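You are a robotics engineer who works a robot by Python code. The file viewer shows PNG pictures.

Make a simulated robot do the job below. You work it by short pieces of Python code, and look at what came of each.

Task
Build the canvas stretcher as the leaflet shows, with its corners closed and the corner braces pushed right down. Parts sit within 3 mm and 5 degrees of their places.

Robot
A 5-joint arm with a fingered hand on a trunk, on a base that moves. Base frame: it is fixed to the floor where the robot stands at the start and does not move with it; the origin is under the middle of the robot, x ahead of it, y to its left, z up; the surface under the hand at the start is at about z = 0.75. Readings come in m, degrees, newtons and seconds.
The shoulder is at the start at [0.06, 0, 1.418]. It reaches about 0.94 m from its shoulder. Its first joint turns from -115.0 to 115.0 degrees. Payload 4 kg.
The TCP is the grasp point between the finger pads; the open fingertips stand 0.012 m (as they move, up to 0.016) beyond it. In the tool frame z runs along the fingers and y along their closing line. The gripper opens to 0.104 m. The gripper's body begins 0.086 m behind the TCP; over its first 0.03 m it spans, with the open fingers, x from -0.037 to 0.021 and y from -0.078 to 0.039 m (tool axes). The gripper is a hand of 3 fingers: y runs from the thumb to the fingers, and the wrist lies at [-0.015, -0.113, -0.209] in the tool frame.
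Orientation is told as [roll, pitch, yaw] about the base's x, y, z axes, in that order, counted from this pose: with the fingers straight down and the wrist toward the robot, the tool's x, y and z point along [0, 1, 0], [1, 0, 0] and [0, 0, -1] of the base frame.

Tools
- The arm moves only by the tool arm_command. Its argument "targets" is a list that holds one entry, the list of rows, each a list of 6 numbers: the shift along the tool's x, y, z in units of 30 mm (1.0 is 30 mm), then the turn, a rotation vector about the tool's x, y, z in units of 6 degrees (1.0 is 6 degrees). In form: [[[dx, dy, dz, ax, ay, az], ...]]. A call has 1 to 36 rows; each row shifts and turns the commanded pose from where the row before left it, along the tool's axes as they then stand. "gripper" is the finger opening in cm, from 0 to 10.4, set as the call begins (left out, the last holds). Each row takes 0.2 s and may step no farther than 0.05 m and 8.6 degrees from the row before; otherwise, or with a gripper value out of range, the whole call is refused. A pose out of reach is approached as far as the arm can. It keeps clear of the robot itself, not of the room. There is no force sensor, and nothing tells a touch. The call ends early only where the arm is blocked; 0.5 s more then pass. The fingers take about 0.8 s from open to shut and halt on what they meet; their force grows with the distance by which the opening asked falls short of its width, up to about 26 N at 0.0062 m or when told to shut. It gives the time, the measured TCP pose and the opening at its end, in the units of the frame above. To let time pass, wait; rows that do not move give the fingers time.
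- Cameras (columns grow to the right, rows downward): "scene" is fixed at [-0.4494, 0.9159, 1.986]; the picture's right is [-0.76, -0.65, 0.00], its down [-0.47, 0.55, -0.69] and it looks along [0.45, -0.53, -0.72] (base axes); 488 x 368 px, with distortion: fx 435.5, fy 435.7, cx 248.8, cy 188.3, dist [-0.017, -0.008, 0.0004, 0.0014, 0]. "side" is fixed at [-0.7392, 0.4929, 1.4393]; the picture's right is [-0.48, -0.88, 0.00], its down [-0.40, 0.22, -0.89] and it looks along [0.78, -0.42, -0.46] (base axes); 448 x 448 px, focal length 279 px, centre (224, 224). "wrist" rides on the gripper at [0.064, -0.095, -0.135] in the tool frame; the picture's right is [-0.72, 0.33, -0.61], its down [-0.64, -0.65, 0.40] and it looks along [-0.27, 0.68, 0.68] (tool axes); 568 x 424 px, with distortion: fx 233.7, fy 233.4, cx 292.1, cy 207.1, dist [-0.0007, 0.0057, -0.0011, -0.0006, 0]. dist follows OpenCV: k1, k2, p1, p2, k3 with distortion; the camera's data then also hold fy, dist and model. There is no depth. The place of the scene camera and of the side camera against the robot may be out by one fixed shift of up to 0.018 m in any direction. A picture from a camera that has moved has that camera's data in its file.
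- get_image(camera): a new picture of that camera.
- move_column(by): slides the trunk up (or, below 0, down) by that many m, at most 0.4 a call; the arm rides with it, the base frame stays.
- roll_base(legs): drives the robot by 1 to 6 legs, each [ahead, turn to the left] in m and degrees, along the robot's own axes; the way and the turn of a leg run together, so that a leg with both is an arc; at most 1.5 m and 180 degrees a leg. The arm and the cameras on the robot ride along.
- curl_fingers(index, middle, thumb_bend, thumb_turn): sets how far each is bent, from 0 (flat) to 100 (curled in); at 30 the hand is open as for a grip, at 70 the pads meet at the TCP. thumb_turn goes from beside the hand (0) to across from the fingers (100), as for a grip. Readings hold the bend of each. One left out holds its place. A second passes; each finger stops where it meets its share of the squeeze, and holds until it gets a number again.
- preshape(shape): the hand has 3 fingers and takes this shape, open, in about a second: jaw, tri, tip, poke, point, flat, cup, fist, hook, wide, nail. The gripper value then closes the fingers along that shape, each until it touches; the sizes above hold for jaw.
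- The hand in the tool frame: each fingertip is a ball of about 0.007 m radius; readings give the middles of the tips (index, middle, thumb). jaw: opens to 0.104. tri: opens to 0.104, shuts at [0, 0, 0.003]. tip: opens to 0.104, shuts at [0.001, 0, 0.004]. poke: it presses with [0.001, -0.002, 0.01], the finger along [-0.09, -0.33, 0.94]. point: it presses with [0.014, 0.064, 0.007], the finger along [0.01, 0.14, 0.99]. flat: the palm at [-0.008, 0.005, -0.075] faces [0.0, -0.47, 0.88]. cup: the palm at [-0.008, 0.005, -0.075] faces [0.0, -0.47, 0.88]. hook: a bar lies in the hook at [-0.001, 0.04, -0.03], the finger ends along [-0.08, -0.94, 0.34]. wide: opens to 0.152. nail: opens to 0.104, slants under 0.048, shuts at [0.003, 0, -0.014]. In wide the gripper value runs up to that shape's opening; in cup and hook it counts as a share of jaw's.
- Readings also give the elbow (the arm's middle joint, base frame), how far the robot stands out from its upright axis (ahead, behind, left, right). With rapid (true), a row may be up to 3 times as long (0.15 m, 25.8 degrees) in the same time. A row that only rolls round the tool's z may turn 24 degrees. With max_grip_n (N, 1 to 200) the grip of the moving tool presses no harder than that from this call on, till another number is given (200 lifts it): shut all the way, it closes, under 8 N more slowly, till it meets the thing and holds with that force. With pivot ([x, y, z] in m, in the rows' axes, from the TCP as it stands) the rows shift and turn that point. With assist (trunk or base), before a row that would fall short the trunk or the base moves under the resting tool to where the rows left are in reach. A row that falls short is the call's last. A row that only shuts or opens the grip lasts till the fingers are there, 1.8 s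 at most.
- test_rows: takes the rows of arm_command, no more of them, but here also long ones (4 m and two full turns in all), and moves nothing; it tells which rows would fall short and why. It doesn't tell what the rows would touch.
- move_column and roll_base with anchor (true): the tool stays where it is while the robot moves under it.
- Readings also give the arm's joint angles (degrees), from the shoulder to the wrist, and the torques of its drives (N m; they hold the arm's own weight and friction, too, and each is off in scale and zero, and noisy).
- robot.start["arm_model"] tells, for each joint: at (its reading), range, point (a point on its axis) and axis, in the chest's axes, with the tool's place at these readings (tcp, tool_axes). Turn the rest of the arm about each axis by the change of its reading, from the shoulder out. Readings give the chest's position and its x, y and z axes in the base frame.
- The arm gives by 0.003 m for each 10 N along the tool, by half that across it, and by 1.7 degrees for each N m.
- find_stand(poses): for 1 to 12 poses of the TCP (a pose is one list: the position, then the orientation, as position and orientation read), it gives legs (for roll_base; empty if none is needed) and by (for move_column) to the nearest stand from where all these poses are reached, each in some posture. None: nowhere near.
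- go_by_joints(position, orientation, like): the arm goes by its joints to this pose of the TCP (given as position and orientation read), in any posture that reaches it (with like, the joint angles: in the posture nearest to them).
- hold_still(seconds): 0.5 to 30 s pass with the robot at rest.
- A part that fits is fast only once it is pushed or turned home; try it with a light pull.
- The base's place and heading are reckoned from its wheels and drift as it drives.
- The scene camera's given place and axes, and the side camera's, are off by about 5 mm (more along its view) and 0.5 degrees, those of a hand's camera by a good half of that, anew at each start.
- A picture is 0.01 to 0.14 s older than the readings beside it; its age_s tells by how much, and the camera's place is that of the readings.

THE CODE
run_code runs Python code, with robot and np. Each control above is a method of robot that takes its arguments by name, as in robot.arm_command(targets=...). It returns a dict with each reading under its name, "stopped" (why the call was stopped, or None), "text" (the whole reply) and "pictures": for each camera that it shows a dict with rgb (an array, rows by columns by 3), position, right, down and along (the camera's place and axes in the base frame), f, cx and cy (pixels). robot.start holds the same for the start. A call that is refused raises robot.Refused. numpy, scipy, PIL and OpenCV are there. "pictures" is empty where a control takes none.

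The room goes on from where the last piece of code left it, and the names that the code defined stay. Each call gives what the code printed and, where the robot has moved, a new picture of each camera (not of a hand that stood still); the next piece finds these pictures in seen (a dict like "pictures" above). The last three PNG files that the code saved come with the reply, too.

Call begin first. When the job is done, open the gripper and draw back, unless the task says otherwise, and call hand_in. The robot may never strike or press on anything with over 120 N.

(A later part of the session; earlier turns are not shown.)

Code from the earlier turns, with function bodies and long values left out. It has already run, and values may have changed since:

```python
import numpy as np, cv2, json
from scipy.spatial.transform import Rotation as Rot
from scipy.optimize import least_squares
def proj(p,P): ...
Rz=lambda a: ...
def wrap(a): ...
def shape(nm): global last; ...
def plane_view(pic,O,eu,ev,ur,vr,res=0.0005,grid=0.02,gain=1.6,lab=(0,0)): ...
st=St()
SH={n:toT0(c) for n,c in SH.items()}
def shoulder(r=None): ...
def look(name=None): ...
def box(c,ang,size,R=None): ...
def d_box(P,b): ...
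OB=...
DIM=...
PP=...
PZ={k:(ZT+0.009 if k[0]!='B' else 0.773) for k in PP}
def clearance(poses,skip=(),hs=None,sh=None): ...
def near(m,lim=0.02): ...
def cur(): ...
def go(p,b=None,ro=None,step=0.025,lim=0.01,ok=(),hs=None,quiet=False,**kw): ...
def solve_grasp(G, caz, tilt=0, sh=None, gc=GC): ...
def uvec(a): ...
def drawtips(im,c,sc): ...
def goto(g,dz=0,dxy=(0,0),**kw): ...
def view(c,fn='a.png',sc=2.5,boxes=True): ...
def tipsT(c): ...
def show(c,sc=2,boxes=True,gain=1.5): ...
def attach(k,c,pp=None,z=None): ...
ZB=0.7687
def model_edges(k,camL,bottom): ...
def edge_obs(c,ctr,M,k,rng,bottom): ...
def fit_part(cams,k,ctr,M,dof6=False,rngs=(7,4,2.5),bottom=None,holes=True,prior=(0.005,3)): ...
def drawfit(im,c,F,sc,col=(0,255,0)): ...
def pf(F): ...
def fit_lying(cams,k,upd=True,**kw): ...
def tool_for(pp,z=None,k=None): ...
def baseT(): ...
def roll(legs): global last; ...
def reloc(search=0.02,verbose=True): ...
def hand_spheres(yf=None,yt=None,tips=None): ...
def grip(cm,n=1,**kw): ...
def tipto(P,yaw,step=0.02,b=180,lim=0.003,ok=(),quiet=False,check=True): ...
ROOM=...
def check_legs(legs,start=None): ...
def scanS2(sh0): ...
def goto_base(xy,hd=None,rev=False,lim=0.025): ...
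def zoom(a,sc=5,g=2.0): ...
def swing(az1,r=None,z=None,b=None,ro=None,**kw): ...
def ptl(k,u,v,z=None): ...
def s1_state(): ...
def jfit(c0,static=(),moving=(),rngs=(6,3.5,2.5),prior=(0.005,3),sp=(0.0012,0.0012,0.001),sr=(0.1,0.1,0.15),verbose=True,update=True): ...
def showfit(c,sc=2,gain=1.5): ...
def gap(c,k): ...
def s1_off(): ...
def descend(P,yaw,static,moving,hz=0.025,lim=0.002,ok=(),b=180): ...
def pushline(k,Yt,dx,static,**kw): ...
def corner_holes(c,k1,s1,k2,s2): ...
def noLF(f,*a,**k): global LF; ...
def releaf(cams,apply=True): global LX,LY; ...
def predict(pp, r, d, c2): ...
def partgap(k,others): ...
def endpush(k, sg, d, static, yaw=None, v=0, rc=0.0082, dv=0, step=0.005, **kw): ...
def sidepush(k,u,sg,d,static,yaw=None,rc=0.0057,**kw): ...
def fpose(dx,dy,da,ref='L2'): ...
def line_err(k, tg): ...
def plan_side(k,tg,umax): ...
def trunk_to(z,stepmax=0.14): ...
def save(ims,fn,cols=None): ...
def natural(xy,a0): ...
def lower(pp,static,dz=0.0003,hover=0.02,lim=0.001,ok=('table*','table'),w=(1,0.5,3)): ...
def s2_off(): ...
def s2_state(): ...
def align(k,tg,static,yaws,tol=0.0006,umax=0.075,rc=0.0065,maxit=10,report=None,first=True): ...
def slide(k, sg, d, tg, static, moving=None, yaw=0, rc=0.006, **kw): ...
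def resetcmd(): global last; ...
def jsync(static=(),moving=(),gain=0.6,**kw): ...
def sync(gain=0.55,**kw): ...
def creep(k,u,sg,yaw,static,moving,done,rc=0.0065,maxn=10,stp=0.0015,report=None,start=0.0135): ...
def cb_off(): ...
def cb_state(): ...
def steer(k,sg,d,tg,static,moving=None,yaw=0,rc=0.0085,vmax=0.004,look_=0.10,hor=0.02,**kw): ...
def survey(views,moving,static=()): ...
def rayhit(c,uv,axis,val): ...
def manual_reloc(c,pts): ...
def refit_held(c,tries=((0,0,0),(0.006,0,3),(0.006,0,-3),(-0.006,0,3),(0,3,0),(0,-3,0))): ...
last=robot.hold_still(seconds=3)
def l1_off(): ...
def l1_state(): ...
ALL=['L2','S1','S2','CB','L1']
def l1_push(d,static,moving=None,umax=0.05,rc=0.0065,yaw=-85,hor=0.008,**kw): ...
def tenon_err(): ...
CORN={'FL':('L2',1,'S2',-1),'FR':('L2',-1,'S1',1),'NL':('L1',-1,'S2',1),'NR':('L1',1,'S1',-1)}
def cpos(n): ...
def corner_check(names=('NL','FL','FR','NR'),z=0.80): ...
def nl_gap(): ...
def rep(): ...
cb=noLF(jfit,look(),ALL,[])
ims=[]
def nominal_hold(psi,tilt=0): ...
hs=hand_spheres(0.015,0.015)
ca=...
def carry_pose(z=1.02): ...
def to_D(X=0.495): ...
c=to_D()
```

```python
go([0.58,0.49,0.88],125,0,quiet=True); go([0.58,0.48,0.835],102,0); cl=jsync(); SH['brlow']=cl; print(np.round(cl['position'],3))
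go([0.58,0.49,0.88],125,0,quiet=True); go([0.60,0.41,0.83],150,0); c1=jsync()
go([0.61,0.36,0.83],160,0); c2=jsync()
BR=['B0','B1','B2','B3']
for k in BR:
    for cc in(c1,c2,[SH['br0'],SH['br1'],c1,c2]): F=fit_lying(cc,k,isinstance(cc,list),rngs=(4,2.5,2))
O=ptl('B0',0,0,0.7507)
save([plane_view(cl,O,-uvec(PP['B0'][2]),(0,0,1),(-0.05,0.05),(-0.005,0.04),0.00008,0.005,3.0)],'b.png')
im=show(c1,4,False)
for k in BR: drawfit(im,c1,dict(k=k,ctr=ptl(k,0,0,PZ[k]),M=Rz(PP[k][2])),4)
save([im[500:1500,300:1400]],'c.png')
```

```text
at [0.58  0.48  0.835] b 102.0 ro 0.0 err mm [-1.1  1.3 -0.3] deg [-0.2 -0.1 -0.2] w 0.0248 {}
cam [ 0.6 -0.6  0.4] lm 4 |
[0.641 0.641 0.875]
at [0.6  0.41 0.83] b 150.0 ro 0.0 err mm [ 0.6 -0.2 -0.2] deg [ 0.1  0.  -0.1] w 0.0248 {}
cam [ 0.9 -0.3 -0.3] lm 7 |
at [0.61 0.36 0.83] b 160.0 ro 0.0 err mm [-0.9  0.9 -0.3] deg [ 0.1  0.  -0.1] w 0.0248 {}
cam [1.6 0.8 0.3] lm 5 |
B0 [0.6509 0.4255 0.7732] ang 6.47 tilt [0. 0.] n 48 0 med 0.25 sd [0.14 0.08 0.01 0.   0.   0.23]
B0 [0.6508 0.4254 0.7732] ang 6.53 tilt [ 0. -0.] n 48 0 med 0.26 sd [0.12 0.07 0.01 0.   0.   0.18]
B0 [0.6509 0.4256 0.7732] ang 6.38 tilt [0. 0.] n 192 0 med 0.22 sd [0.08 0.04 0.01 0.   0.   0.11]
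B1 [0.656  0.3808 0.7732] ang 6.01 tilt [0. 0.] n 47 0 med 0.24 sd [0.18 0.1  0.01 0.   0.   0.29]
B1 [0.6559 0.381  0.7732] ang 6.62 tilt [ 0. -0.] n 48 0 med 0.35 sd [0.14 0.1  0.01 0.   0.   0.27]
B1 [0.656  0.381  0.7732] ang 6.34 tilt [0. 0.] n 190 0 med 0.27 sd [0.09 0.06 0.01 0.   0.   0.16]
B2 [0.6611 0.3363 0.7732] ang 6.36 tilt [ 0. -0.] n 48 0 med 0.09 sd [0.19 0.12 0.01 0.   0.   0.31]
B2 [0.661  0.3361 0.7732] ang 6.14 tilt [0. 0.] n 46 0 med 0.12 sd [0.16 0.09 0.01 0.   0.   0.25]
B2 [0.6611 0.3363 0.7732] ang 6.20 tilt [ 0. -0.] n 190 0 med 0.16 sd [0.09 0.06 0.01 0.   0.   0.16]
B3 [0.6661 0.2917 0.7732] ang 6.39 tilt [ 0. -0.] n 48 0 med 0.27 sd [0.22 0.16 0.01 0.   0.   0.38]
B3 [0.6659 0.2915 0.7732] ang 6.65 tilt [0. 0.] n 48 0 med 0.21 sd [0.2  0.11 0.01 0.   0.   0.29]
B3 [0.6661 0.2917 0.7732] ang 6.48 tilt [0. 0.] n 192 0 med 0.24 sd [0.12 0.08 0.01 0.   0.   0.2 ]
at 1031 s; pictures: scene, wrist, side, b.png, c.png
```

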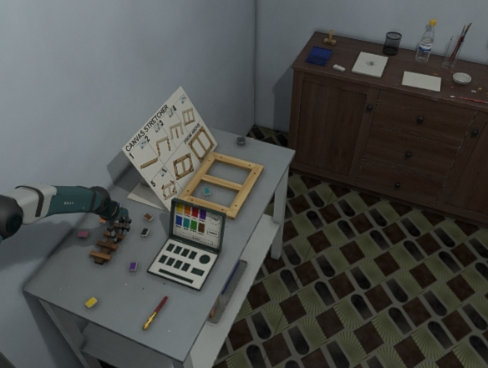

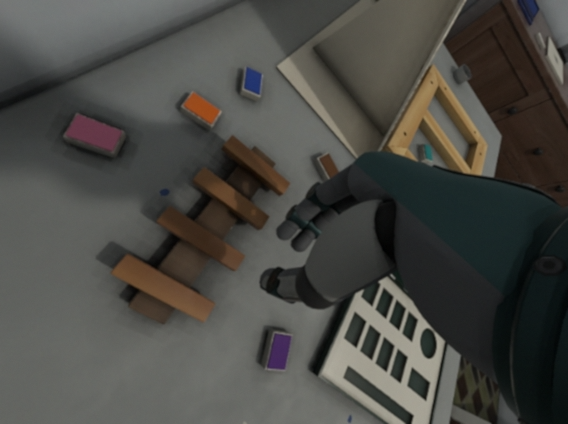

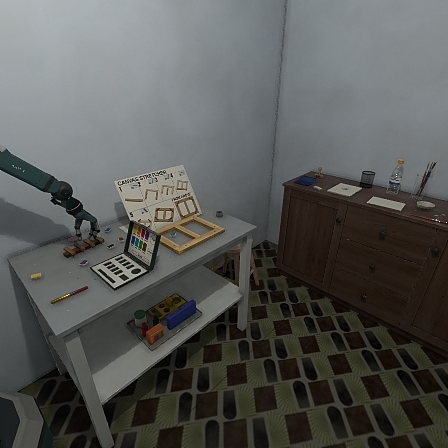

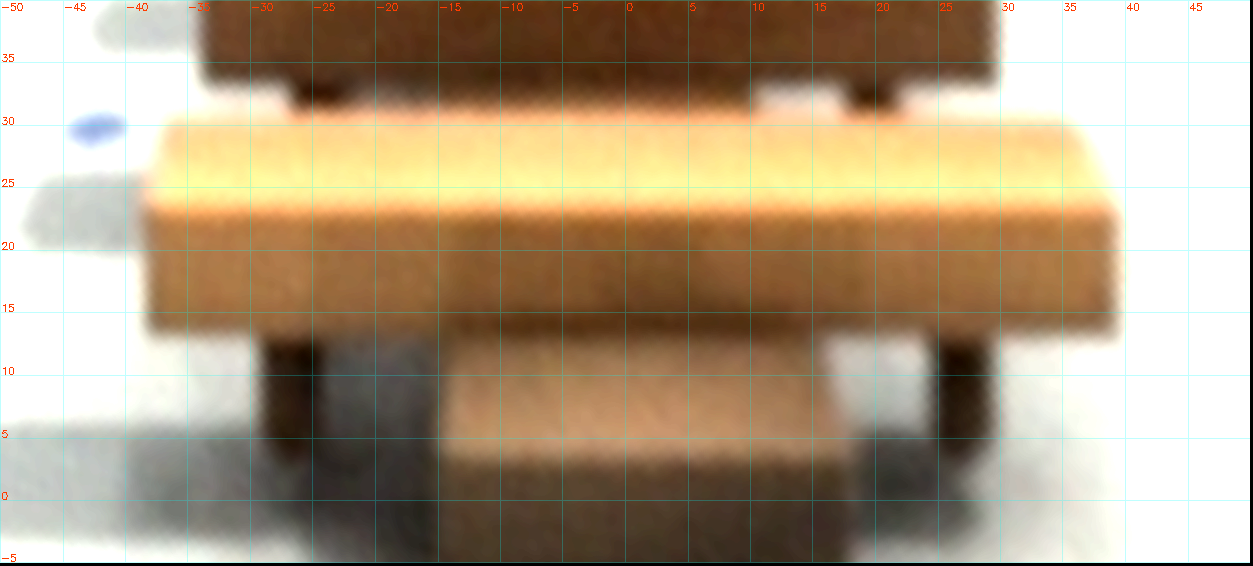

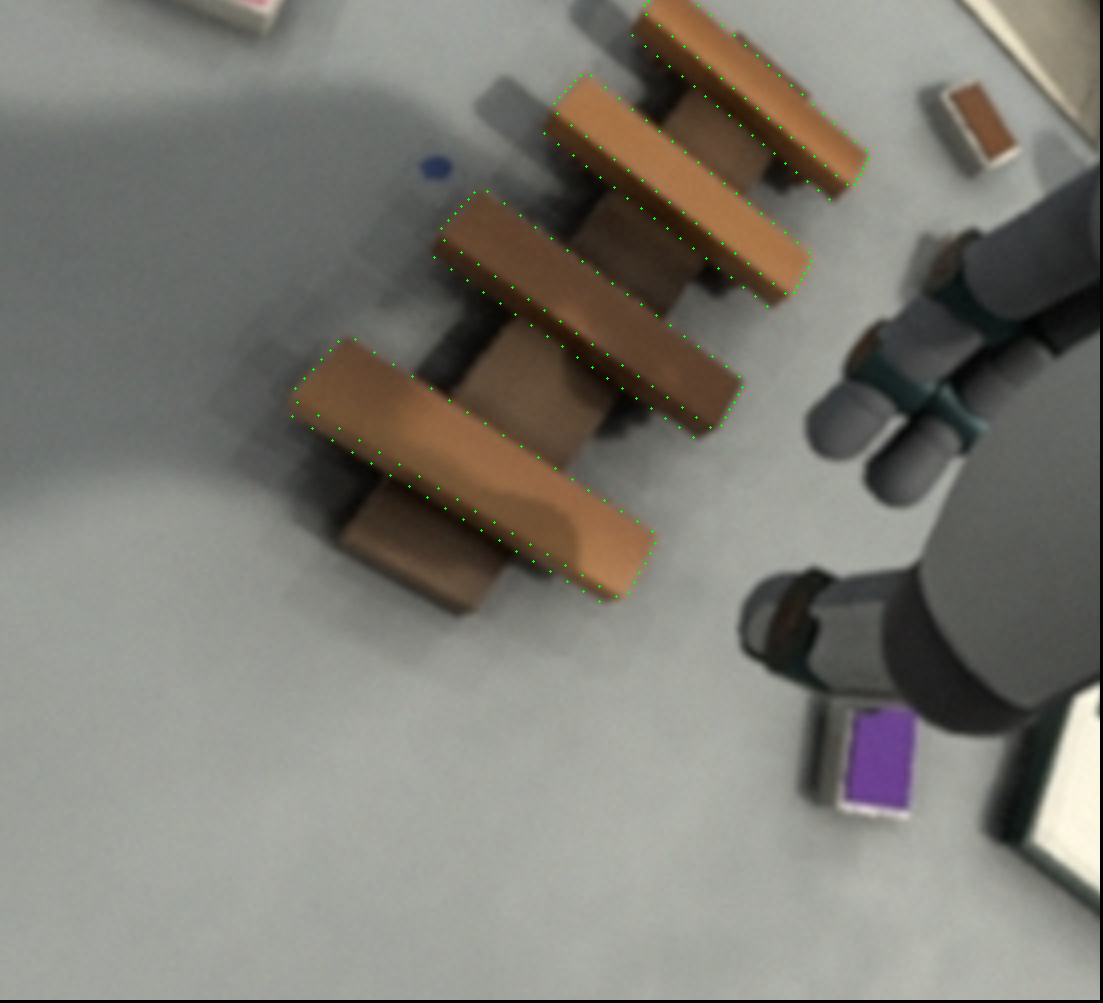

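```python
cams=[SH['br0'],SH['br1'],c1,c2,cl]
def dimfit():
    obs=[]
    for j,k in enumerate(BR):
        for c in cams:
            if c is cl and k!='B0': continue
            ctr=ptl(k,0,0,PZ[k]); M=Rz(PP[k][2])
            for Pm,n,uv in edge_obs(c,ctr,M,k,2.5,True): obs.append((j,c,Pm/np.array(DIM[k]),n,uv))
    def f(x):
        r=[]; dim=x[:3]; 
        for j,c,Pn,n,uv in obs:
            q=x[4+3*j:7+3*j]; P=np.array([q[0],q[1],x[3]])+Rz(np.degrees(q[2]))@(Pn*dim); r.append((proj(c,[P])[0]-uv)@n)
        return np.array(r)
    x0=np.r_[DIM['B0'],PZ['B0'],np.ravel([[PP[k][0],PP[k][1],np.radians(PP[k][2])] for k in BR])]
    sol=least_squares(f,x0,loss='cauchy',f_scale=0.3,x_scale=0.001); x=sol.x; print(np.round(x[:4]*1000,2),'med',np.median(np.abs(sol.fun)),len(obs))
    for j,k in enumerate(BR): DIM[k]=tuple(x[:3]); PZ[k]=float(x[3]); PP[k]=[x[4+3*j],x[5+3*j],np.degrees(x[6+3*j])]
dimfit(); dimfit(); print({k:np.round(PP[k],4) for k in BR})
```

```text
[ 75.47  15.89   9.91 772.73] med 0.16090855676064109 1061
[ 75.49  15.88   9.94 772.71] med 0.16157680904351038 1009
{'B0': array([0.6509, 0.4254, 6.4932]), 'B1': array([0.656 , 0.3806, 6.4908]), 'B2': array([0.6612, 0.3359, 6.3062]), 'B3': array([0.6662, 0.2913, 6.4589])}
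at 1031 s; pictures: none, as the robot has not moved
```

```python
OB['rest']=box([0.659,0.358,0.7592],96.4,(0.172,0.029,0.017))
def brace_down(k,gz=0.7748,off=0.001,tilt=-2):
    others=[b for b in BR if b!=k and b in ONREST]
    def plan(): return solve_grasp(ptl(k,off,0,gz),PP[k][2]-90,tilt)
    g=plan(); print('psi %.1f lean %.1f'%(g['psi'],g['lean']),g['q'])
    if abs(st.open-0.024)>0.002: grip(2.4)
    goto(g,0.04,lim=0.006,quiet=True); c=jsync(others,[k],rngs=(4,2.5,2))
    g=plan(); goto(g,0.016,step=0.008,lim=0.002,quiet=True); c=jsync(others+[k],rngs=(4,2.5,2))
    goto(g,0.006,step=0.005,lim=0.0005,quiet=True); c=jsync(others+[k],rngs=(4,2.5,2)); print(np.round(c['err'],1))
    goto(g,0.0015,step=0.003,lim=-0.001,quiet=True); c=jsync(others+[k],rngs=(4,2.5,2)); print(np.round(c['err'],1))
    goto(g,0,step=0.003,lim=-0.002); c=jsync(others+[k],rngs=(4,2.5,2)); print(np.round(c['err'],1)); tips_in(c,k); return c,g
def tips_in(c,k):
    T_=(tipsT(c)-ptl(k,0,0,PZ[k]))@Rz(PP[k][2]); print('tips in brace',np.round(T_*1000,1).tolist(),last['bend'])
ONREST=list(BR)
c,g=brace_down('B0'); im=showfit(c,5,2.0); drawtips(im,c,5); save([im[700:1700,900:2100]],'a.png')
```

```text
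psi -1.2 lean 1.0 [ 82.8455  70.5757   0.      90.7464   0.     -20.3261   1.5133]
cam [ 0.3  0.9 -0.3] lm 5 | B1 n22 h0 m0.19; B2 n21 h0 m0.26; B3 n27 h0 m0.07; B0 n22 h0 m0.11 (0.6500 0.4253 6.19); [B0 not updated]
cam [ 1.4  0.4 -0. ] lm 5 | B1 n16 h0 m0.34; B2 n21 h0 m0.34; B3 n27 h0 m0.06; B0 n25 h0 m0.15;
cam [ 2.3 -0.4  0.8] lm 5 | B1 n17 h0 m0.36; B2 n21 h0 m0.37; B3 n27 h0 m0.07; B0 n24 h0 m0.23;
[-1.  -0.6  0.3]
cam [ 1.3 -0.2  0.2] lm 5 | B1 n16 h0 m0.36; B2 n21 h0 m0.32; B3 n27 h0 m0.09; B0 n20 h0 m0.24;
[-0.1 -1.4  0.1]
at [0.6528 0.4258 0.7784] b 141.0 ro 1.5 err mm [-1.3  2.  -0.4] deg [-0.   0.1 -0. ] w 0.0248 {'rest': (0.0002, 'ttip'), 'B1': (0.0032, 'mdip'), 'B0': (0.0039, 'ttip')}
cam [0.8 0.5 1.1] lm 5 | B1 n15 h0 m0.38; B2 n21 h0 m0.34; B3 n27 h0 m0.09; B0 n19 h0 m0.25;
[-0.6 -0.2  0.4]
tips in brace [[8.2, -18.8, 3.2], [-10.6, -20.4, 2.8], [1.6, 20.6, 1.5]] [60.0, 60.0, 61.0, 100.0]
at 1036 s; pictures: scene, wrist, side, a.png
```

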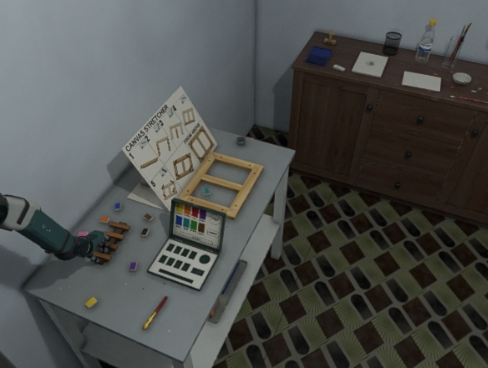

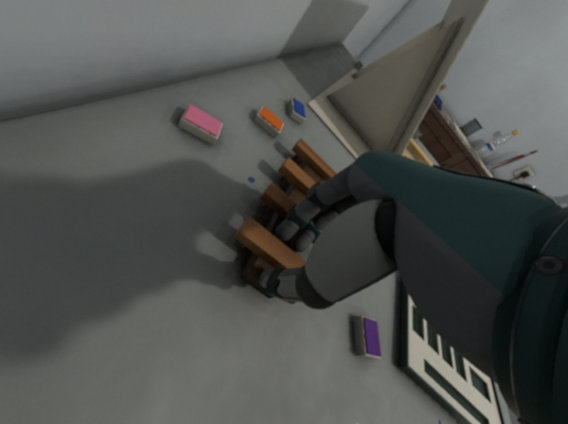

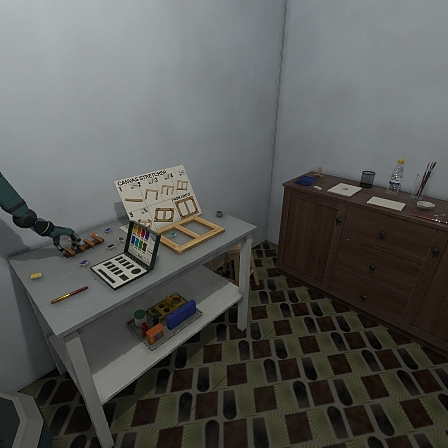

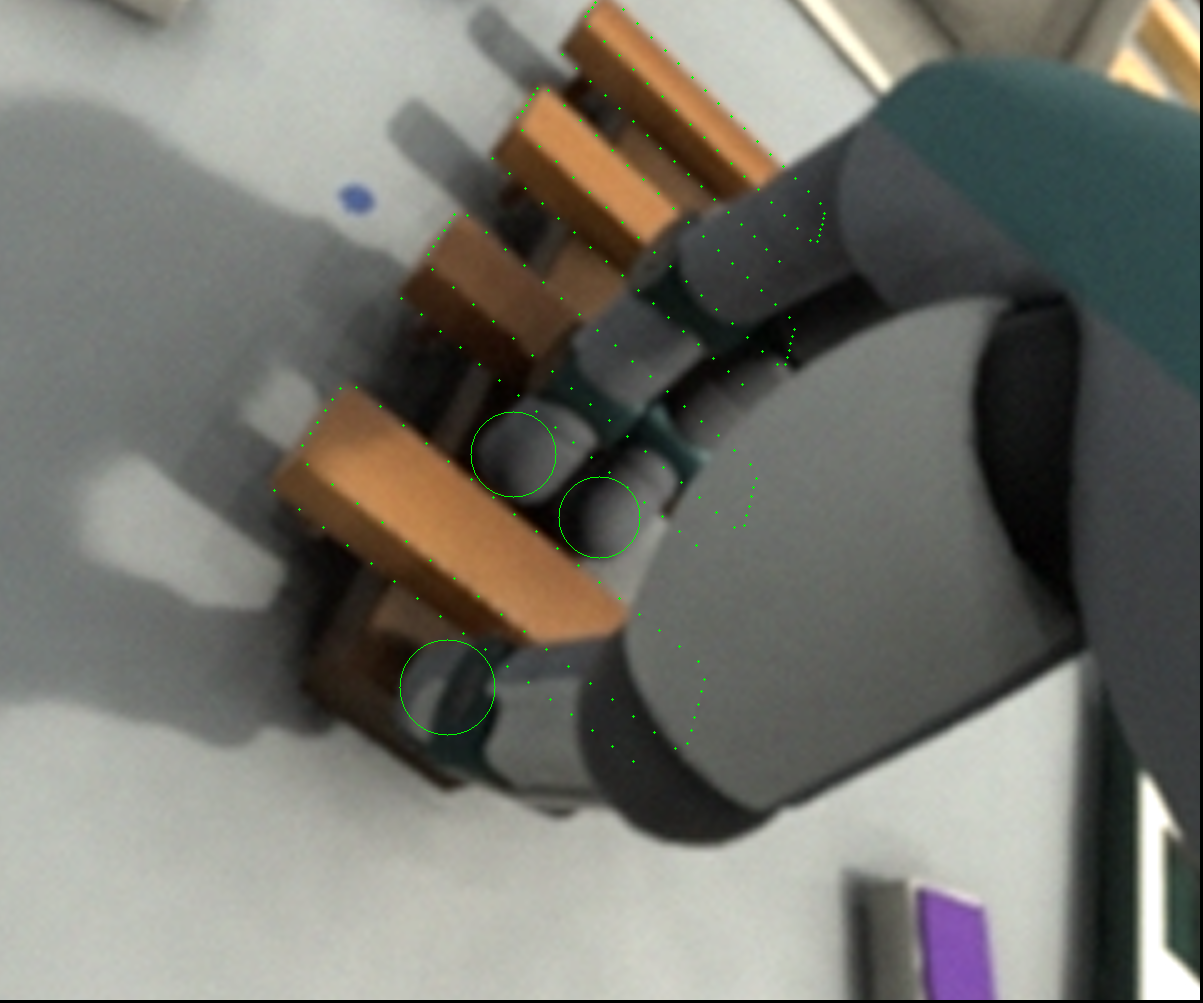

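```python
k='B0'; oth=['B1','B2','B3']
g=solve_grasp(ptl(k,0.001,0,0.7746),PP[k][2]-90,0.5); goto(g,0,step=0.003,lim=-0.003,quiet=True); c=jsync(oth+[k],rngs=(4,2.5,2)); tips_in(c,k); ca=c
r=grip(0.5,max_grip_n=10); r=robot.hold_still(seconds=0.6); last=r; c=jsync(oth,[k],rngs=(4,2.5,2),update=False); tips_in(c,k); print(last['gripper_width']); cb=c
def crop(c,sc=6,g=2.2): return zoom(c['rgb'][190:320,215:335],sc,g)
save([crop(ca),crop(cb)],'a.png')
```

```text
cam [ 1.7 -0.4 -0.1] lm 5 | B1 n16 h0 m0.36; B2 n21 h0 m0.29; B3 n27 h0 m0.05; B0 n20 h0 m0.28;
tips in brace [[7.9, -17.2, 2.4], [-10.9, -18.7, 1.9], [1.4, 22.3, 2.2]] [60.0, 60.0, 61.0, 100.0]
cam [ 2.1 -0.1  0. ] lm 5 | B1 n17 h0 m0.30; B2 n22 h0 m0.32; B3 n27 h0 m0.07; B0 n17 h0 m0.23 (0.6517 0.4274 0.61);
tips in brace [[8.2, -11.5, 2.4], [-8.9, -10.9, 1.7], [1.8, 15.7, 3.0]] [66.0, 67.0, 65.0, 100.0]
0.011
at 1038 s; pictures: scene, wrist, side, a.png
```

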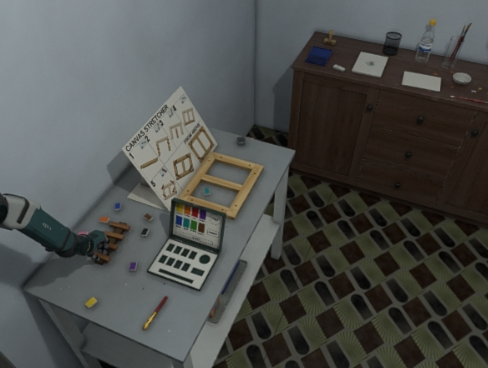

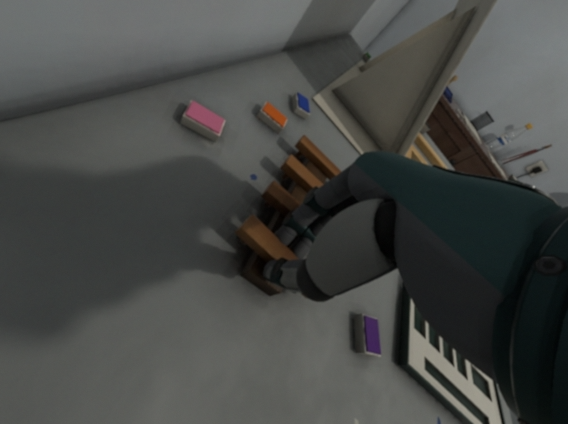

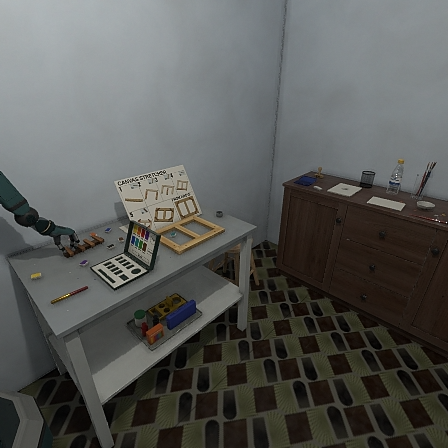

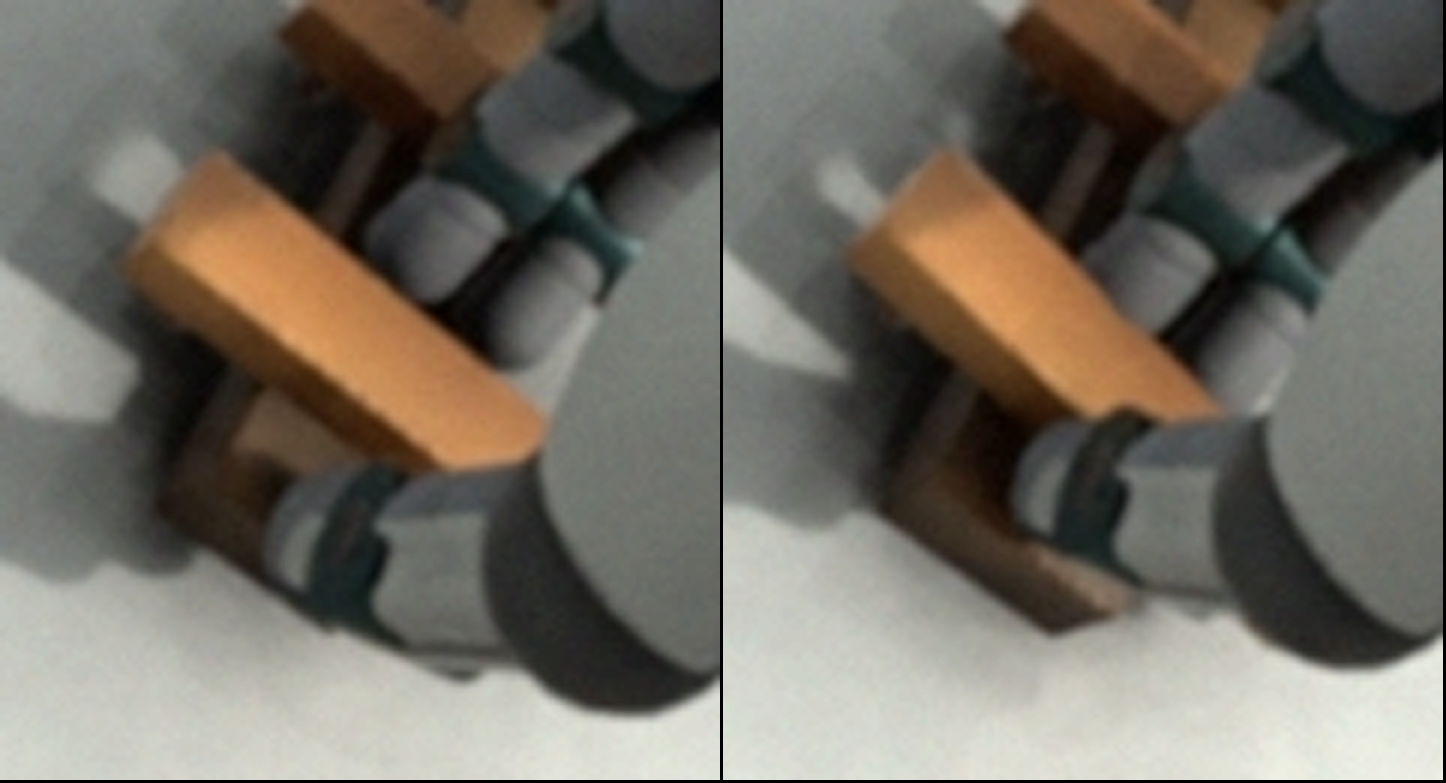

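```python
def wide_fit(c,k,**kw):
    best=None; p0=list(PP[k])
    for da in(0,-4,-7,4):
        F=fit_part(c,k,[p0[0],p0[1],PZ[k]],Rz(p0[2]+da),False,rngs=(5,3,2),bottom=True,prior=(0.004,6)); sc=F['n']-40*F['med']
        if best is None or sc>best[0]: best=(sc,F)
    F=best[1]; pf(F); PP[k]=[float(F['ctr'][0]),float(F['ctr'][1]),float(F['ang'])]; return F
F=wide_fit(cb,k); attach(k,cb); tips_in(cb,k); ONREST.remove(k); H0=st.held
go(st.cmd[0]+[0,0,0.012],step=0.004,lim=-0.01,quiet=True); cc=jsync(oth,rngs=(4,2.5,2))
go(st.cmd[0]+[0,0,0.028],step=0.008,lim=-0.01,quiet=True); cd=jsync(oth,rngs=(4,2.5,2)); print(last['gripper_width'],last['bend'])
last=robot.hold_still(seconds=5); ce=jsync(oth,rngs=(4,2.5,2)); print(last['gripper_width'],last['bend'])
def heldimg(c,sc=5,g=2.2,H=None):
    k,hp,hR=H or st.held; p,R=c['tcp']; im=show(c,sc,False,g); drawfit(im,c,dict(k=k,ctr=p+R@hp,M=R@hR),sc); return im[195*sc:300*sc,220*sc:320*sc]
save([heldimg(x) for x in(cb,cc,cd,ce)],'a.png')
```

```text
B0 [0.6517 0.4277 0.7727] ang 0.28 tilt [0. 0.] n 24 0 med 0.17 sd [0.18 0.3  0.01 0.   0.   0.71]
tips in brace [[8.5, -12.8, 2.4], [-8.5, -14.1, 1.7], [-0.7, 13.6, 3.0]] [66.0, 67.0, 65.0, 100.0]
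cam [1.3 0.6 0.8] lm 5 | B1 n16 h0 m0.44; B2 n22 h0 m0.33; B3 n27 h0 m0.09;
cam [ 1.5 -0.8  0.7] lm 6 | B1 n18 h0 m0.43; B2 n23 h0 m0.28; B3 n29 h0 m0.12;
0.0109 [66.0, 66.0, 65.0, 100.0]
cam [ 1.6 -0.7  0.8] lm 6 | B1 n19 h0 m0.34; B2 n23 h0 m0.27; B3 n29 h0 m0.12;
0.0109 [66.0, 67.0, 65.0, 100.0]
at 1046 s; pictures: scene, wrist, side, a.png
```

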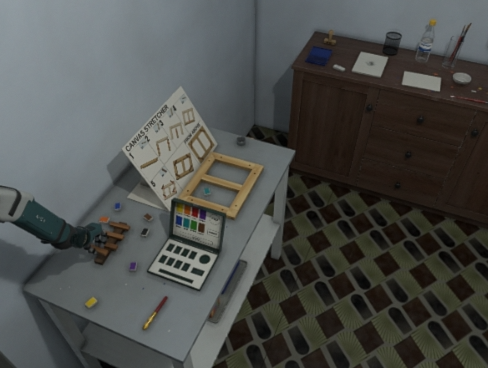

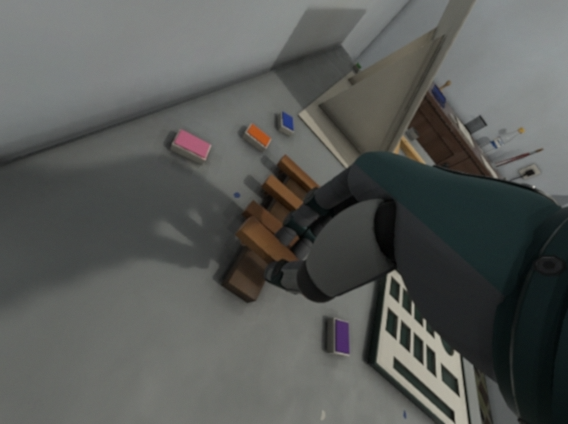

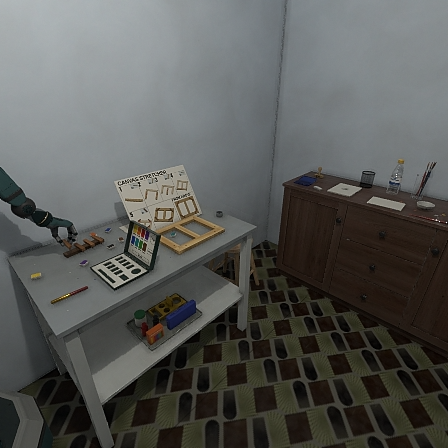

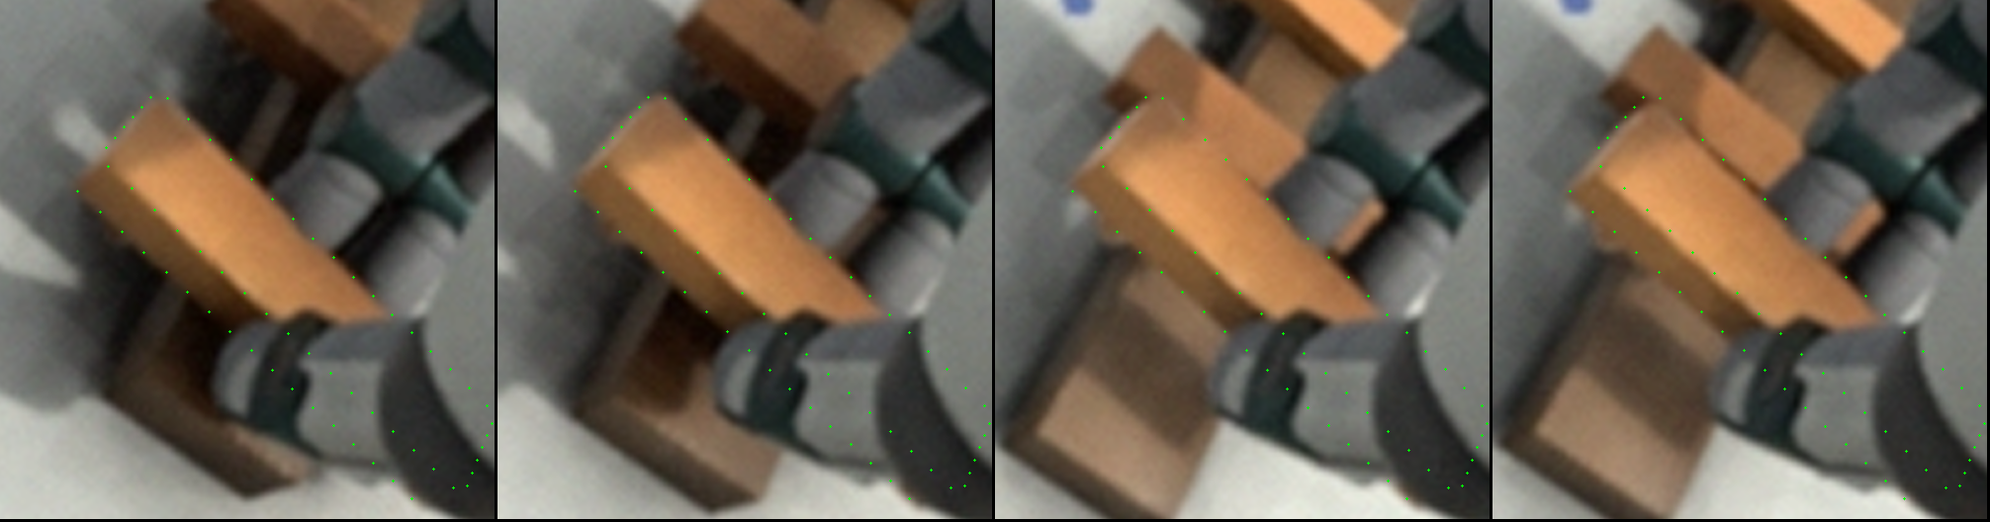

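```python
_model_edges0=model_edges
def model_edges(k,camL,bottom):
    if k[0]!='B': return _model_edges0(k,camL,bottom)
    l,w,h=np.array(DIM[k])/2; m=0.0015
    E=[((-l+m,-w,h),(l-m,-w,h)),((-l+m,w,h),(l-m,w,h)),((l,-w+m,h),(l,w-m,h)),((-l,-w+m,h),(-l,w-m,h))]
    if bottom:
        for sg in(-1,1):
            if sg*camL[1]>w+0.03:
                E+=[((-l+m,sg*w,-h),(-0.032,sg*w,-h)),((-0.021,sg*w,-h),(0.021,sg*w,-h)),((0.032,sg*w,-h),(l-m,sg*w,-h))]
                for se in(-1,1): E.append(((se*l,sg*w,-h+m),(se*l,sg*w,h-m)))
    P=[];Tn=[]
    for a,b in E:
        a=np.array(a);b=np.array(b); n=max(int(np.linalg.norm(b-a)/0.0015),3)
        for t in np.linspace(0,1,n): P.append(a+(b-a)*t); Tn.append((b-a)/np.linalg.norm(b-a))
    return np.array(P),np.array(Tn)
def hold_fit(c,prior_t=0.0015,prior_r=4,rngs=(4,2.5,2),upd=True,verbose=True):
    k,hp,hR=st.held; p,R=c['tcp']; F=fit_part(c,k,p+R@hp,R@hR,True,rngs=rngs,prior=(prior_t,prior_r))
    hp2,hR2=R.T@(F['ctr']-p),R.T@F['M']
    if verbose: print('held vs first: shift',np.round(H0[2].T@(hp2-H0[1])*1000,2),'turn',np.round(np.degrees(Rot.from_matrix(H0[2].T@hR2).as_rotvec()),1),'n',F['n'],'med %.2f'%F['med'],'sd',np.round(F['sd'],2),'w',last['gripper_width'])
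    if upd: st.held=(k,hp2,hR2)
    return F
go([0.66,0.52,0.81],quiet=True); go([0.66,0.52,0.785],quiet=True,lim=0.003); ims=[]
for i in range(4):
    c=jsync(verbose=False); hold_fit(c); ims.append(heldimg(c,H=H0)); last=robot.hold_still(seconds=8)
save(ims,'a.png')
```

```text
held vs first: shift [-0.93  0.53 -0.28] turn [ 0.8 -0.1  1.2] n 51 med 0.06 sd [0.28 0.68 1.06 0.78 1.66 1.12] w 0.0109
held vs first: shift [-0.97  0.3  -0.62] turn [ 0.9 -0.2  1.2] n 51 med 0.07 sd [0.28 0.68 1.07 0.76 1.66 1.15] w 0.0109
held vs first: shift [-1.03  0.1  -0.94] turn [1.1 0.  1.2] n 51 med 0.08 sd [0.28 0.67 1.06 0.75 1.64 1.15] w 0.0109
held vs first: shift [-1.71 -0.04 -1.15] turn [0.6 0.1 1. ] n 49 med 0.10 sd [0.29 0.68 1.06 0.79 1.68 1.16] w 0.011
at 1080 s; pictures: scene, wrist, side, a.png
```

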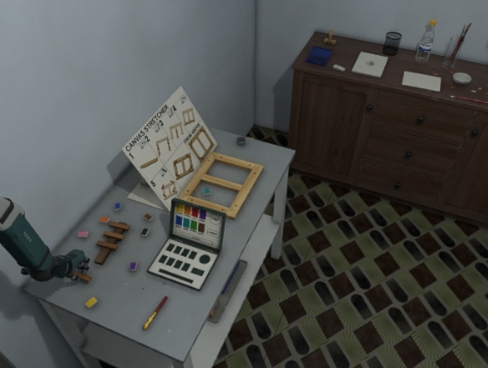

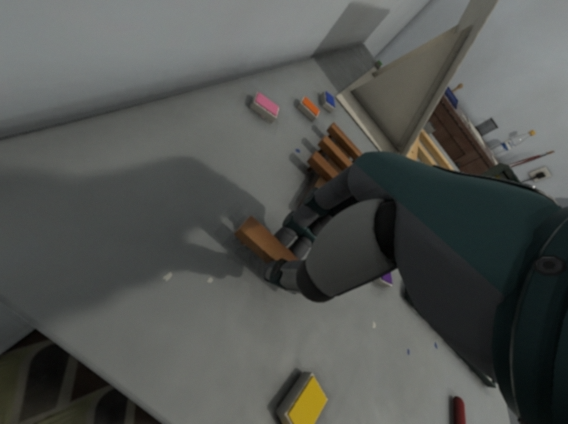

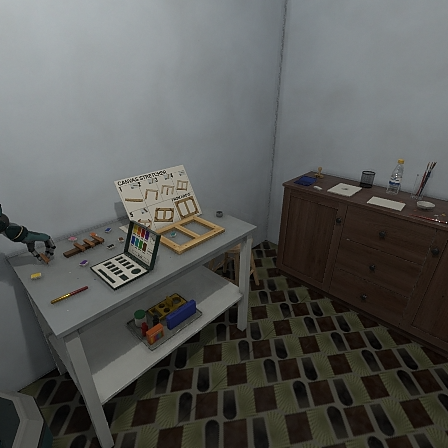

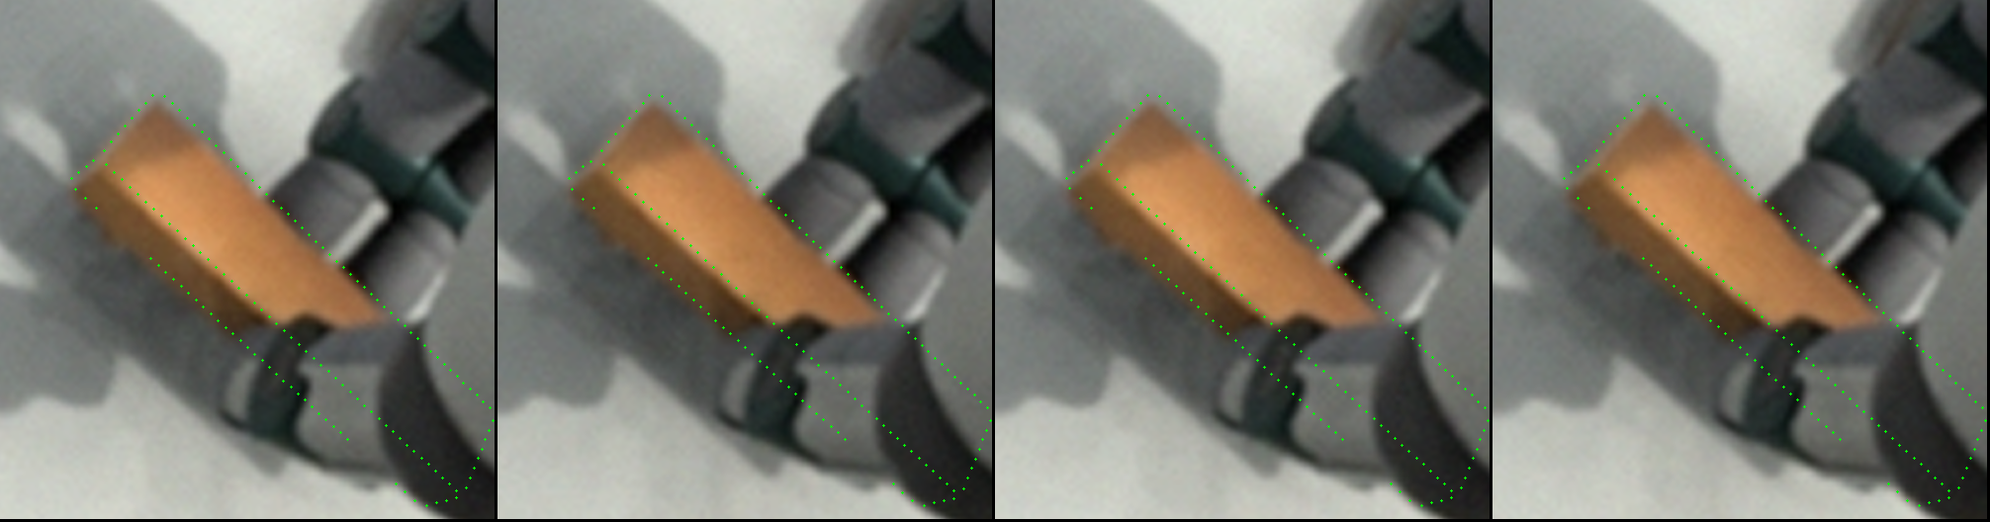

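```python
def hold_est(c,pt=0.0008,pr=1.5,verbose=True):
    # fit about the first grip pose, so that the unseen directions stay near it
    k=st.held[0]; p,R=c['tcp']; st.held=H0; return hold_fit(c,pt,pr,(5,3,2),True,verbose)
c=jsync(verbose=False); hold_est(c)
def target(n,near_az=None):
    m,a,h1,h2=cpos(n); best=None
    for aa in(a,wrap(a+180)):
        p,R,W,az,b=tool_for((m[0],m[1],aa),ZB+0.005)
        if best is None or abs(az)<abs(best[3]): best=(p,R,W,az,b,(m[0],m[1],aa))
    return best
for n in CORN: t=target(n); print(n,np.round(t[2],3),'az %.1f b %.1f'%t[3:5],np.round(t[5],4))
def stand_for(n,r,hd):
    t=target(n); sh=t[2][:2]-r*uvec(t[3])[:2]; return sh-0.06*uvec(hd)[:2]
for n,r in(('FR',0.56),('FR',0.6),('NL',0.42),('NL',0.46)): b=stand_for(n,r,0); print(n,r,np.round(b,3),{k:round(float(d_box(np.r_[b,0.1][None],v)[0]),3) for k,v in ROOM.items() if k in('FL','FR')})
```

```text
held vs first: shift [-0.94  0.29 -0.39] turn [0.7 0.6 1.3] n 50 med 0.09 sd [0.21 0.46 0.71 0.72 1.17 0.84] w 0.0111
FL [ 0.451 -0.044  0.988] az 52.5 b 142.5 [  0.5086   0.0557 135.6002]
FR [ 0.411 -0.111  0.988] az -37.9 b 142.5 [ 0.5106 -0.1699 45.2356]
NL [0.243 0.112 0.988] az -37.8 b 142.5 [ 0.3429  0.0533 45.3442]
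NR [ 0.286 -0.272  0.988] az 52.1 b 142.5 [  0.3448  -0.1725 135.22  ]
FR 0.56 [-0.091  0.233] {'FL': 0.466, 'FR': 0.628}
FR 0.6 [-0.123  0.257] {'FL': 0.473, 'FR': 0.665}
NL 0.42 [-0.149  0.369] {'FL': 0.433, 'FR': 0.774}
NL 0.46 [-0.181  0.394] {'FL': 0.452, 'FR': 0.812}
at 1080 s; pictures: none, as the robot has not moved
```

```python
def from_D(Y,X=-0.19):
    p,b,ro=cur(); go([p[0]-0.02,p[1],max(p[2],0.88)],quiet=True); swing(-86,0.47,1.02,145,0,quiet=True)
    goto_base((X,1.0),None,True); resetcmd(); swing(baseT()[1],0.45,1.02,quiet=True); print('w',last['gripper_width'])
    goto_base((X,Y),0,False); resetcmd(); print('w',last['gripper_width'])
b=stand_for('FR',0.56,0); from_D(b[1])
go([0.33,0.0,0.99],quiet=True); c=reloc(0.045); resetcmd(); print(baseT()); hold_est(c); view(c,'a.png',2)
```

```text
plan [[0.0, 1.129], [-0.687, 0.0]] ({'base-wall': 0.044}, array([-0.19,  1.  ]), np.float64(1.7))
base [-0.178  1.016] -0.0
reset None [ 0.5 -0.5 -0.5] [ 0.  -0.1 -0. ]
w 0.0111
plan [[0.0, -90.803], [0.783, 0.0], [0.0, 90.838]] ({}, array([-0.19 ,  0.233]), np.float64(0.0))
base [-0.179  1.016] -88.9
base [-0.179  1.015] -90.9
base [-0.19  0.22] -90.9
base [-0.19  0.22] 0.4
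reset None [ 0.1 -0.1  0.5] [-0.   0.   0.1]
w 0.011
reloc [10.4  3.4 -0.5] [0.15 0.11 0.17] 40 0.11
reloc [-0.   0.  -0.6] [ 0.14  0.09 -0.  ] 43 0.08
reset None [ 0.7  0.7 -0.2] [0.05 0.09 0.  ]
(array([-0.1786,  0.2211]), np.float64(0.5531261618217282))
held vs first: shift [-0.7  -0.36 -0.15] turn [-0.1  2.5  1.1] n 52 med 0.06 sd [0.35 0.33 0.68 0.68 1.56 1.07] w 0.011
at 1113 s; pictures: scene, wrist, side, a.png
```

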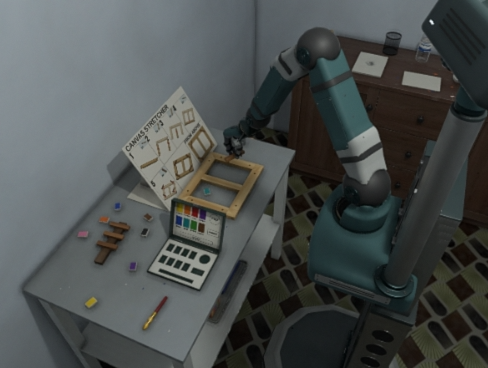

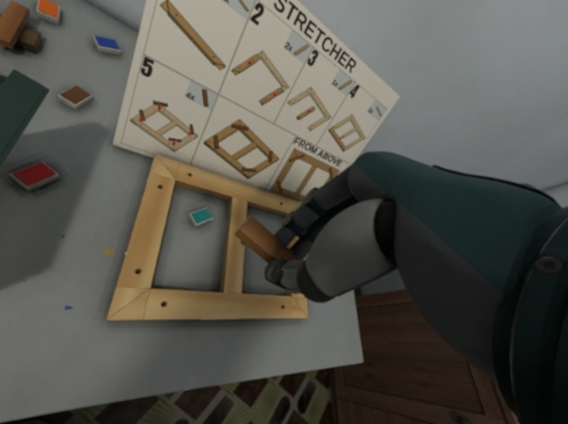

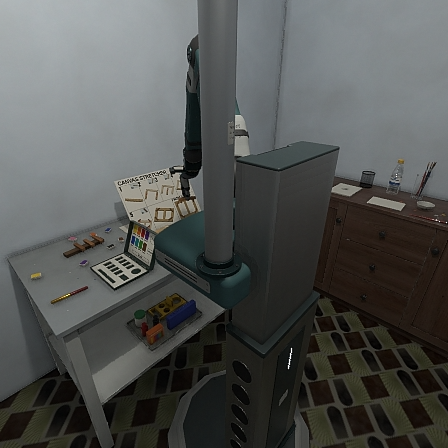

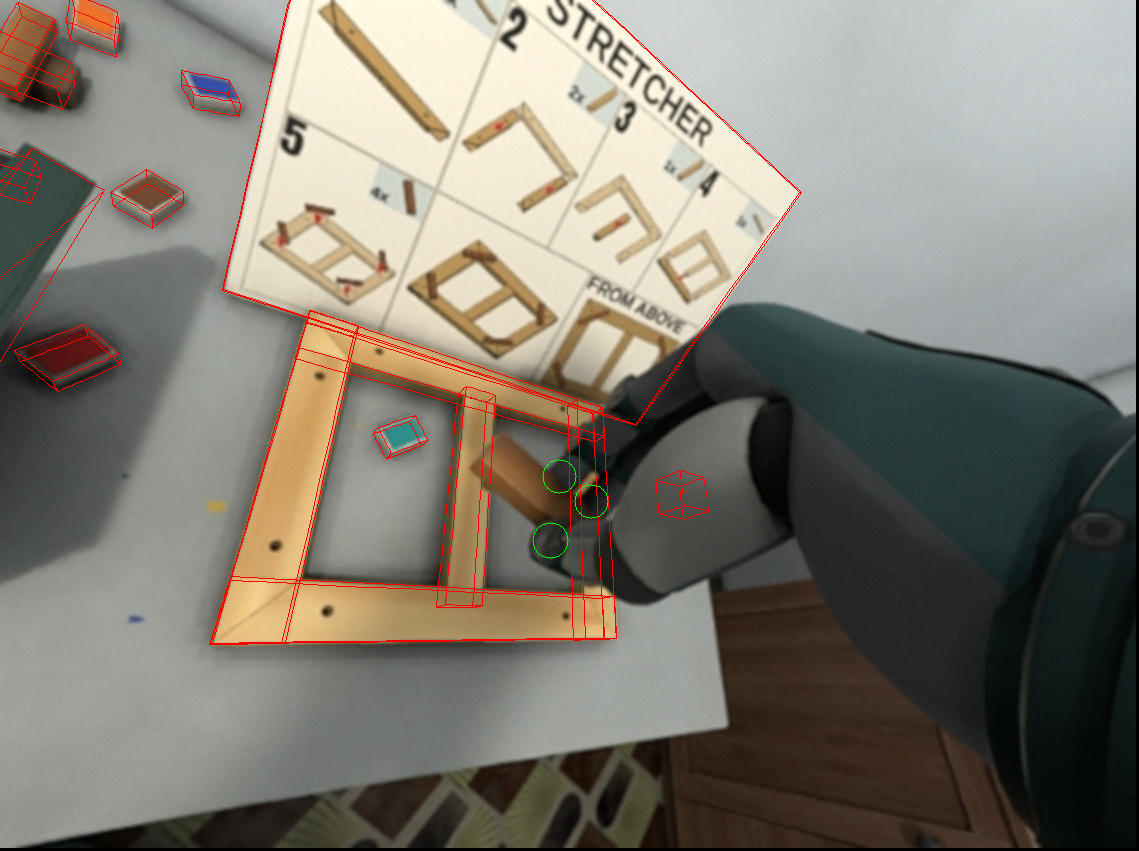

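```python
def hold_avg(n=3,pt=0.0008,pr=1.5):
    P=[];Rv=[]
    for i in range(n):
        c=look(); hold_est(c,pt,pr,False); P.append(st.held[1]); Rv.append(Rot.from_matrix(H0[2].T@st.held[2]).as_rotvec())
    st.held=(H0[0],np.mean(P,0),H0[2]@Rot.from_rotvec(np.mean(Rv,0)).as_matrix())
    print('held: shift',np.round(H0[2].T@(st.held[1]-H0[1])*1000,2),'turn',np.round(np.degrees(np.mean(Rv,0)),2),'scatter',np.round(np.degrees(np.std(Rv,0)),2),'w',last['gripper_width']); return c
def line_step(n):
    t=target(n); sh=shoulder()[:2]; h=uvec(baseT()[1])[:2]; nrm=uvec(t[3]+90)[:2]; return float((t[2][:2]-sh)@nrm/(h@nrm))
def az_err(n):
    t=target(n); d=t[2][:2]-shoulder()[:2]; return wrap(np.degrees(np.arctan2(d[1],d[0]))-t[3]),np.linalg.norm(d)
go([0.31,-0.22,0.90],quiet=True); go([0.31,-0.22,0.815],143,0,quiet=True); c=jsync(ALL); c=hold_avg(); im0=heldimg(c)
print(line_step('FR'),az_err('FR'))
go([0.30,-0.10,0.88],quiet=True); s=line_step('FR'); print(check_legs([(s,0)])); roll([(s,0)]); c=reloc(0.01); resetcmd(); print(az_err('FR'))
save([im0],'a.png')
```

```text
cam [ 0.8 -0.6 -0.3] lm 2 | L2 n58 h1 m0.91; S1 n118 h2 m0.07; S2 n0 h0 m9.00; CB n0 h0 m9.00; L1 n62 h1 m0.17;
held: shift [-1.35 -0.57 -0.39] turn [3.09 1.3  1.83] scatter [0.25 0.07 0.19] w 0.011
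0.10236743556876687 (np.float64(5.943394886501778), np.float64(0.615773565047117))
({}, array([-0.076,  0.222]), np.float64(0.6))
base [-0.076  0.222] 0.5
reloc [ 2.2 -0.9  0.1] [0.05 0.04 0.14] 24 0.08
reloc [-0.  -0.   0.1] [0.05 0.04 0.01] 24 0.07
reset None [ 1.6  0.7 -0.3] [0. 0. 0.]
(np.float64(0.15285977275595997), np.float64(0.5309062973854842))
at 1121 s; pictures: scene, wrist, side, a.png
```

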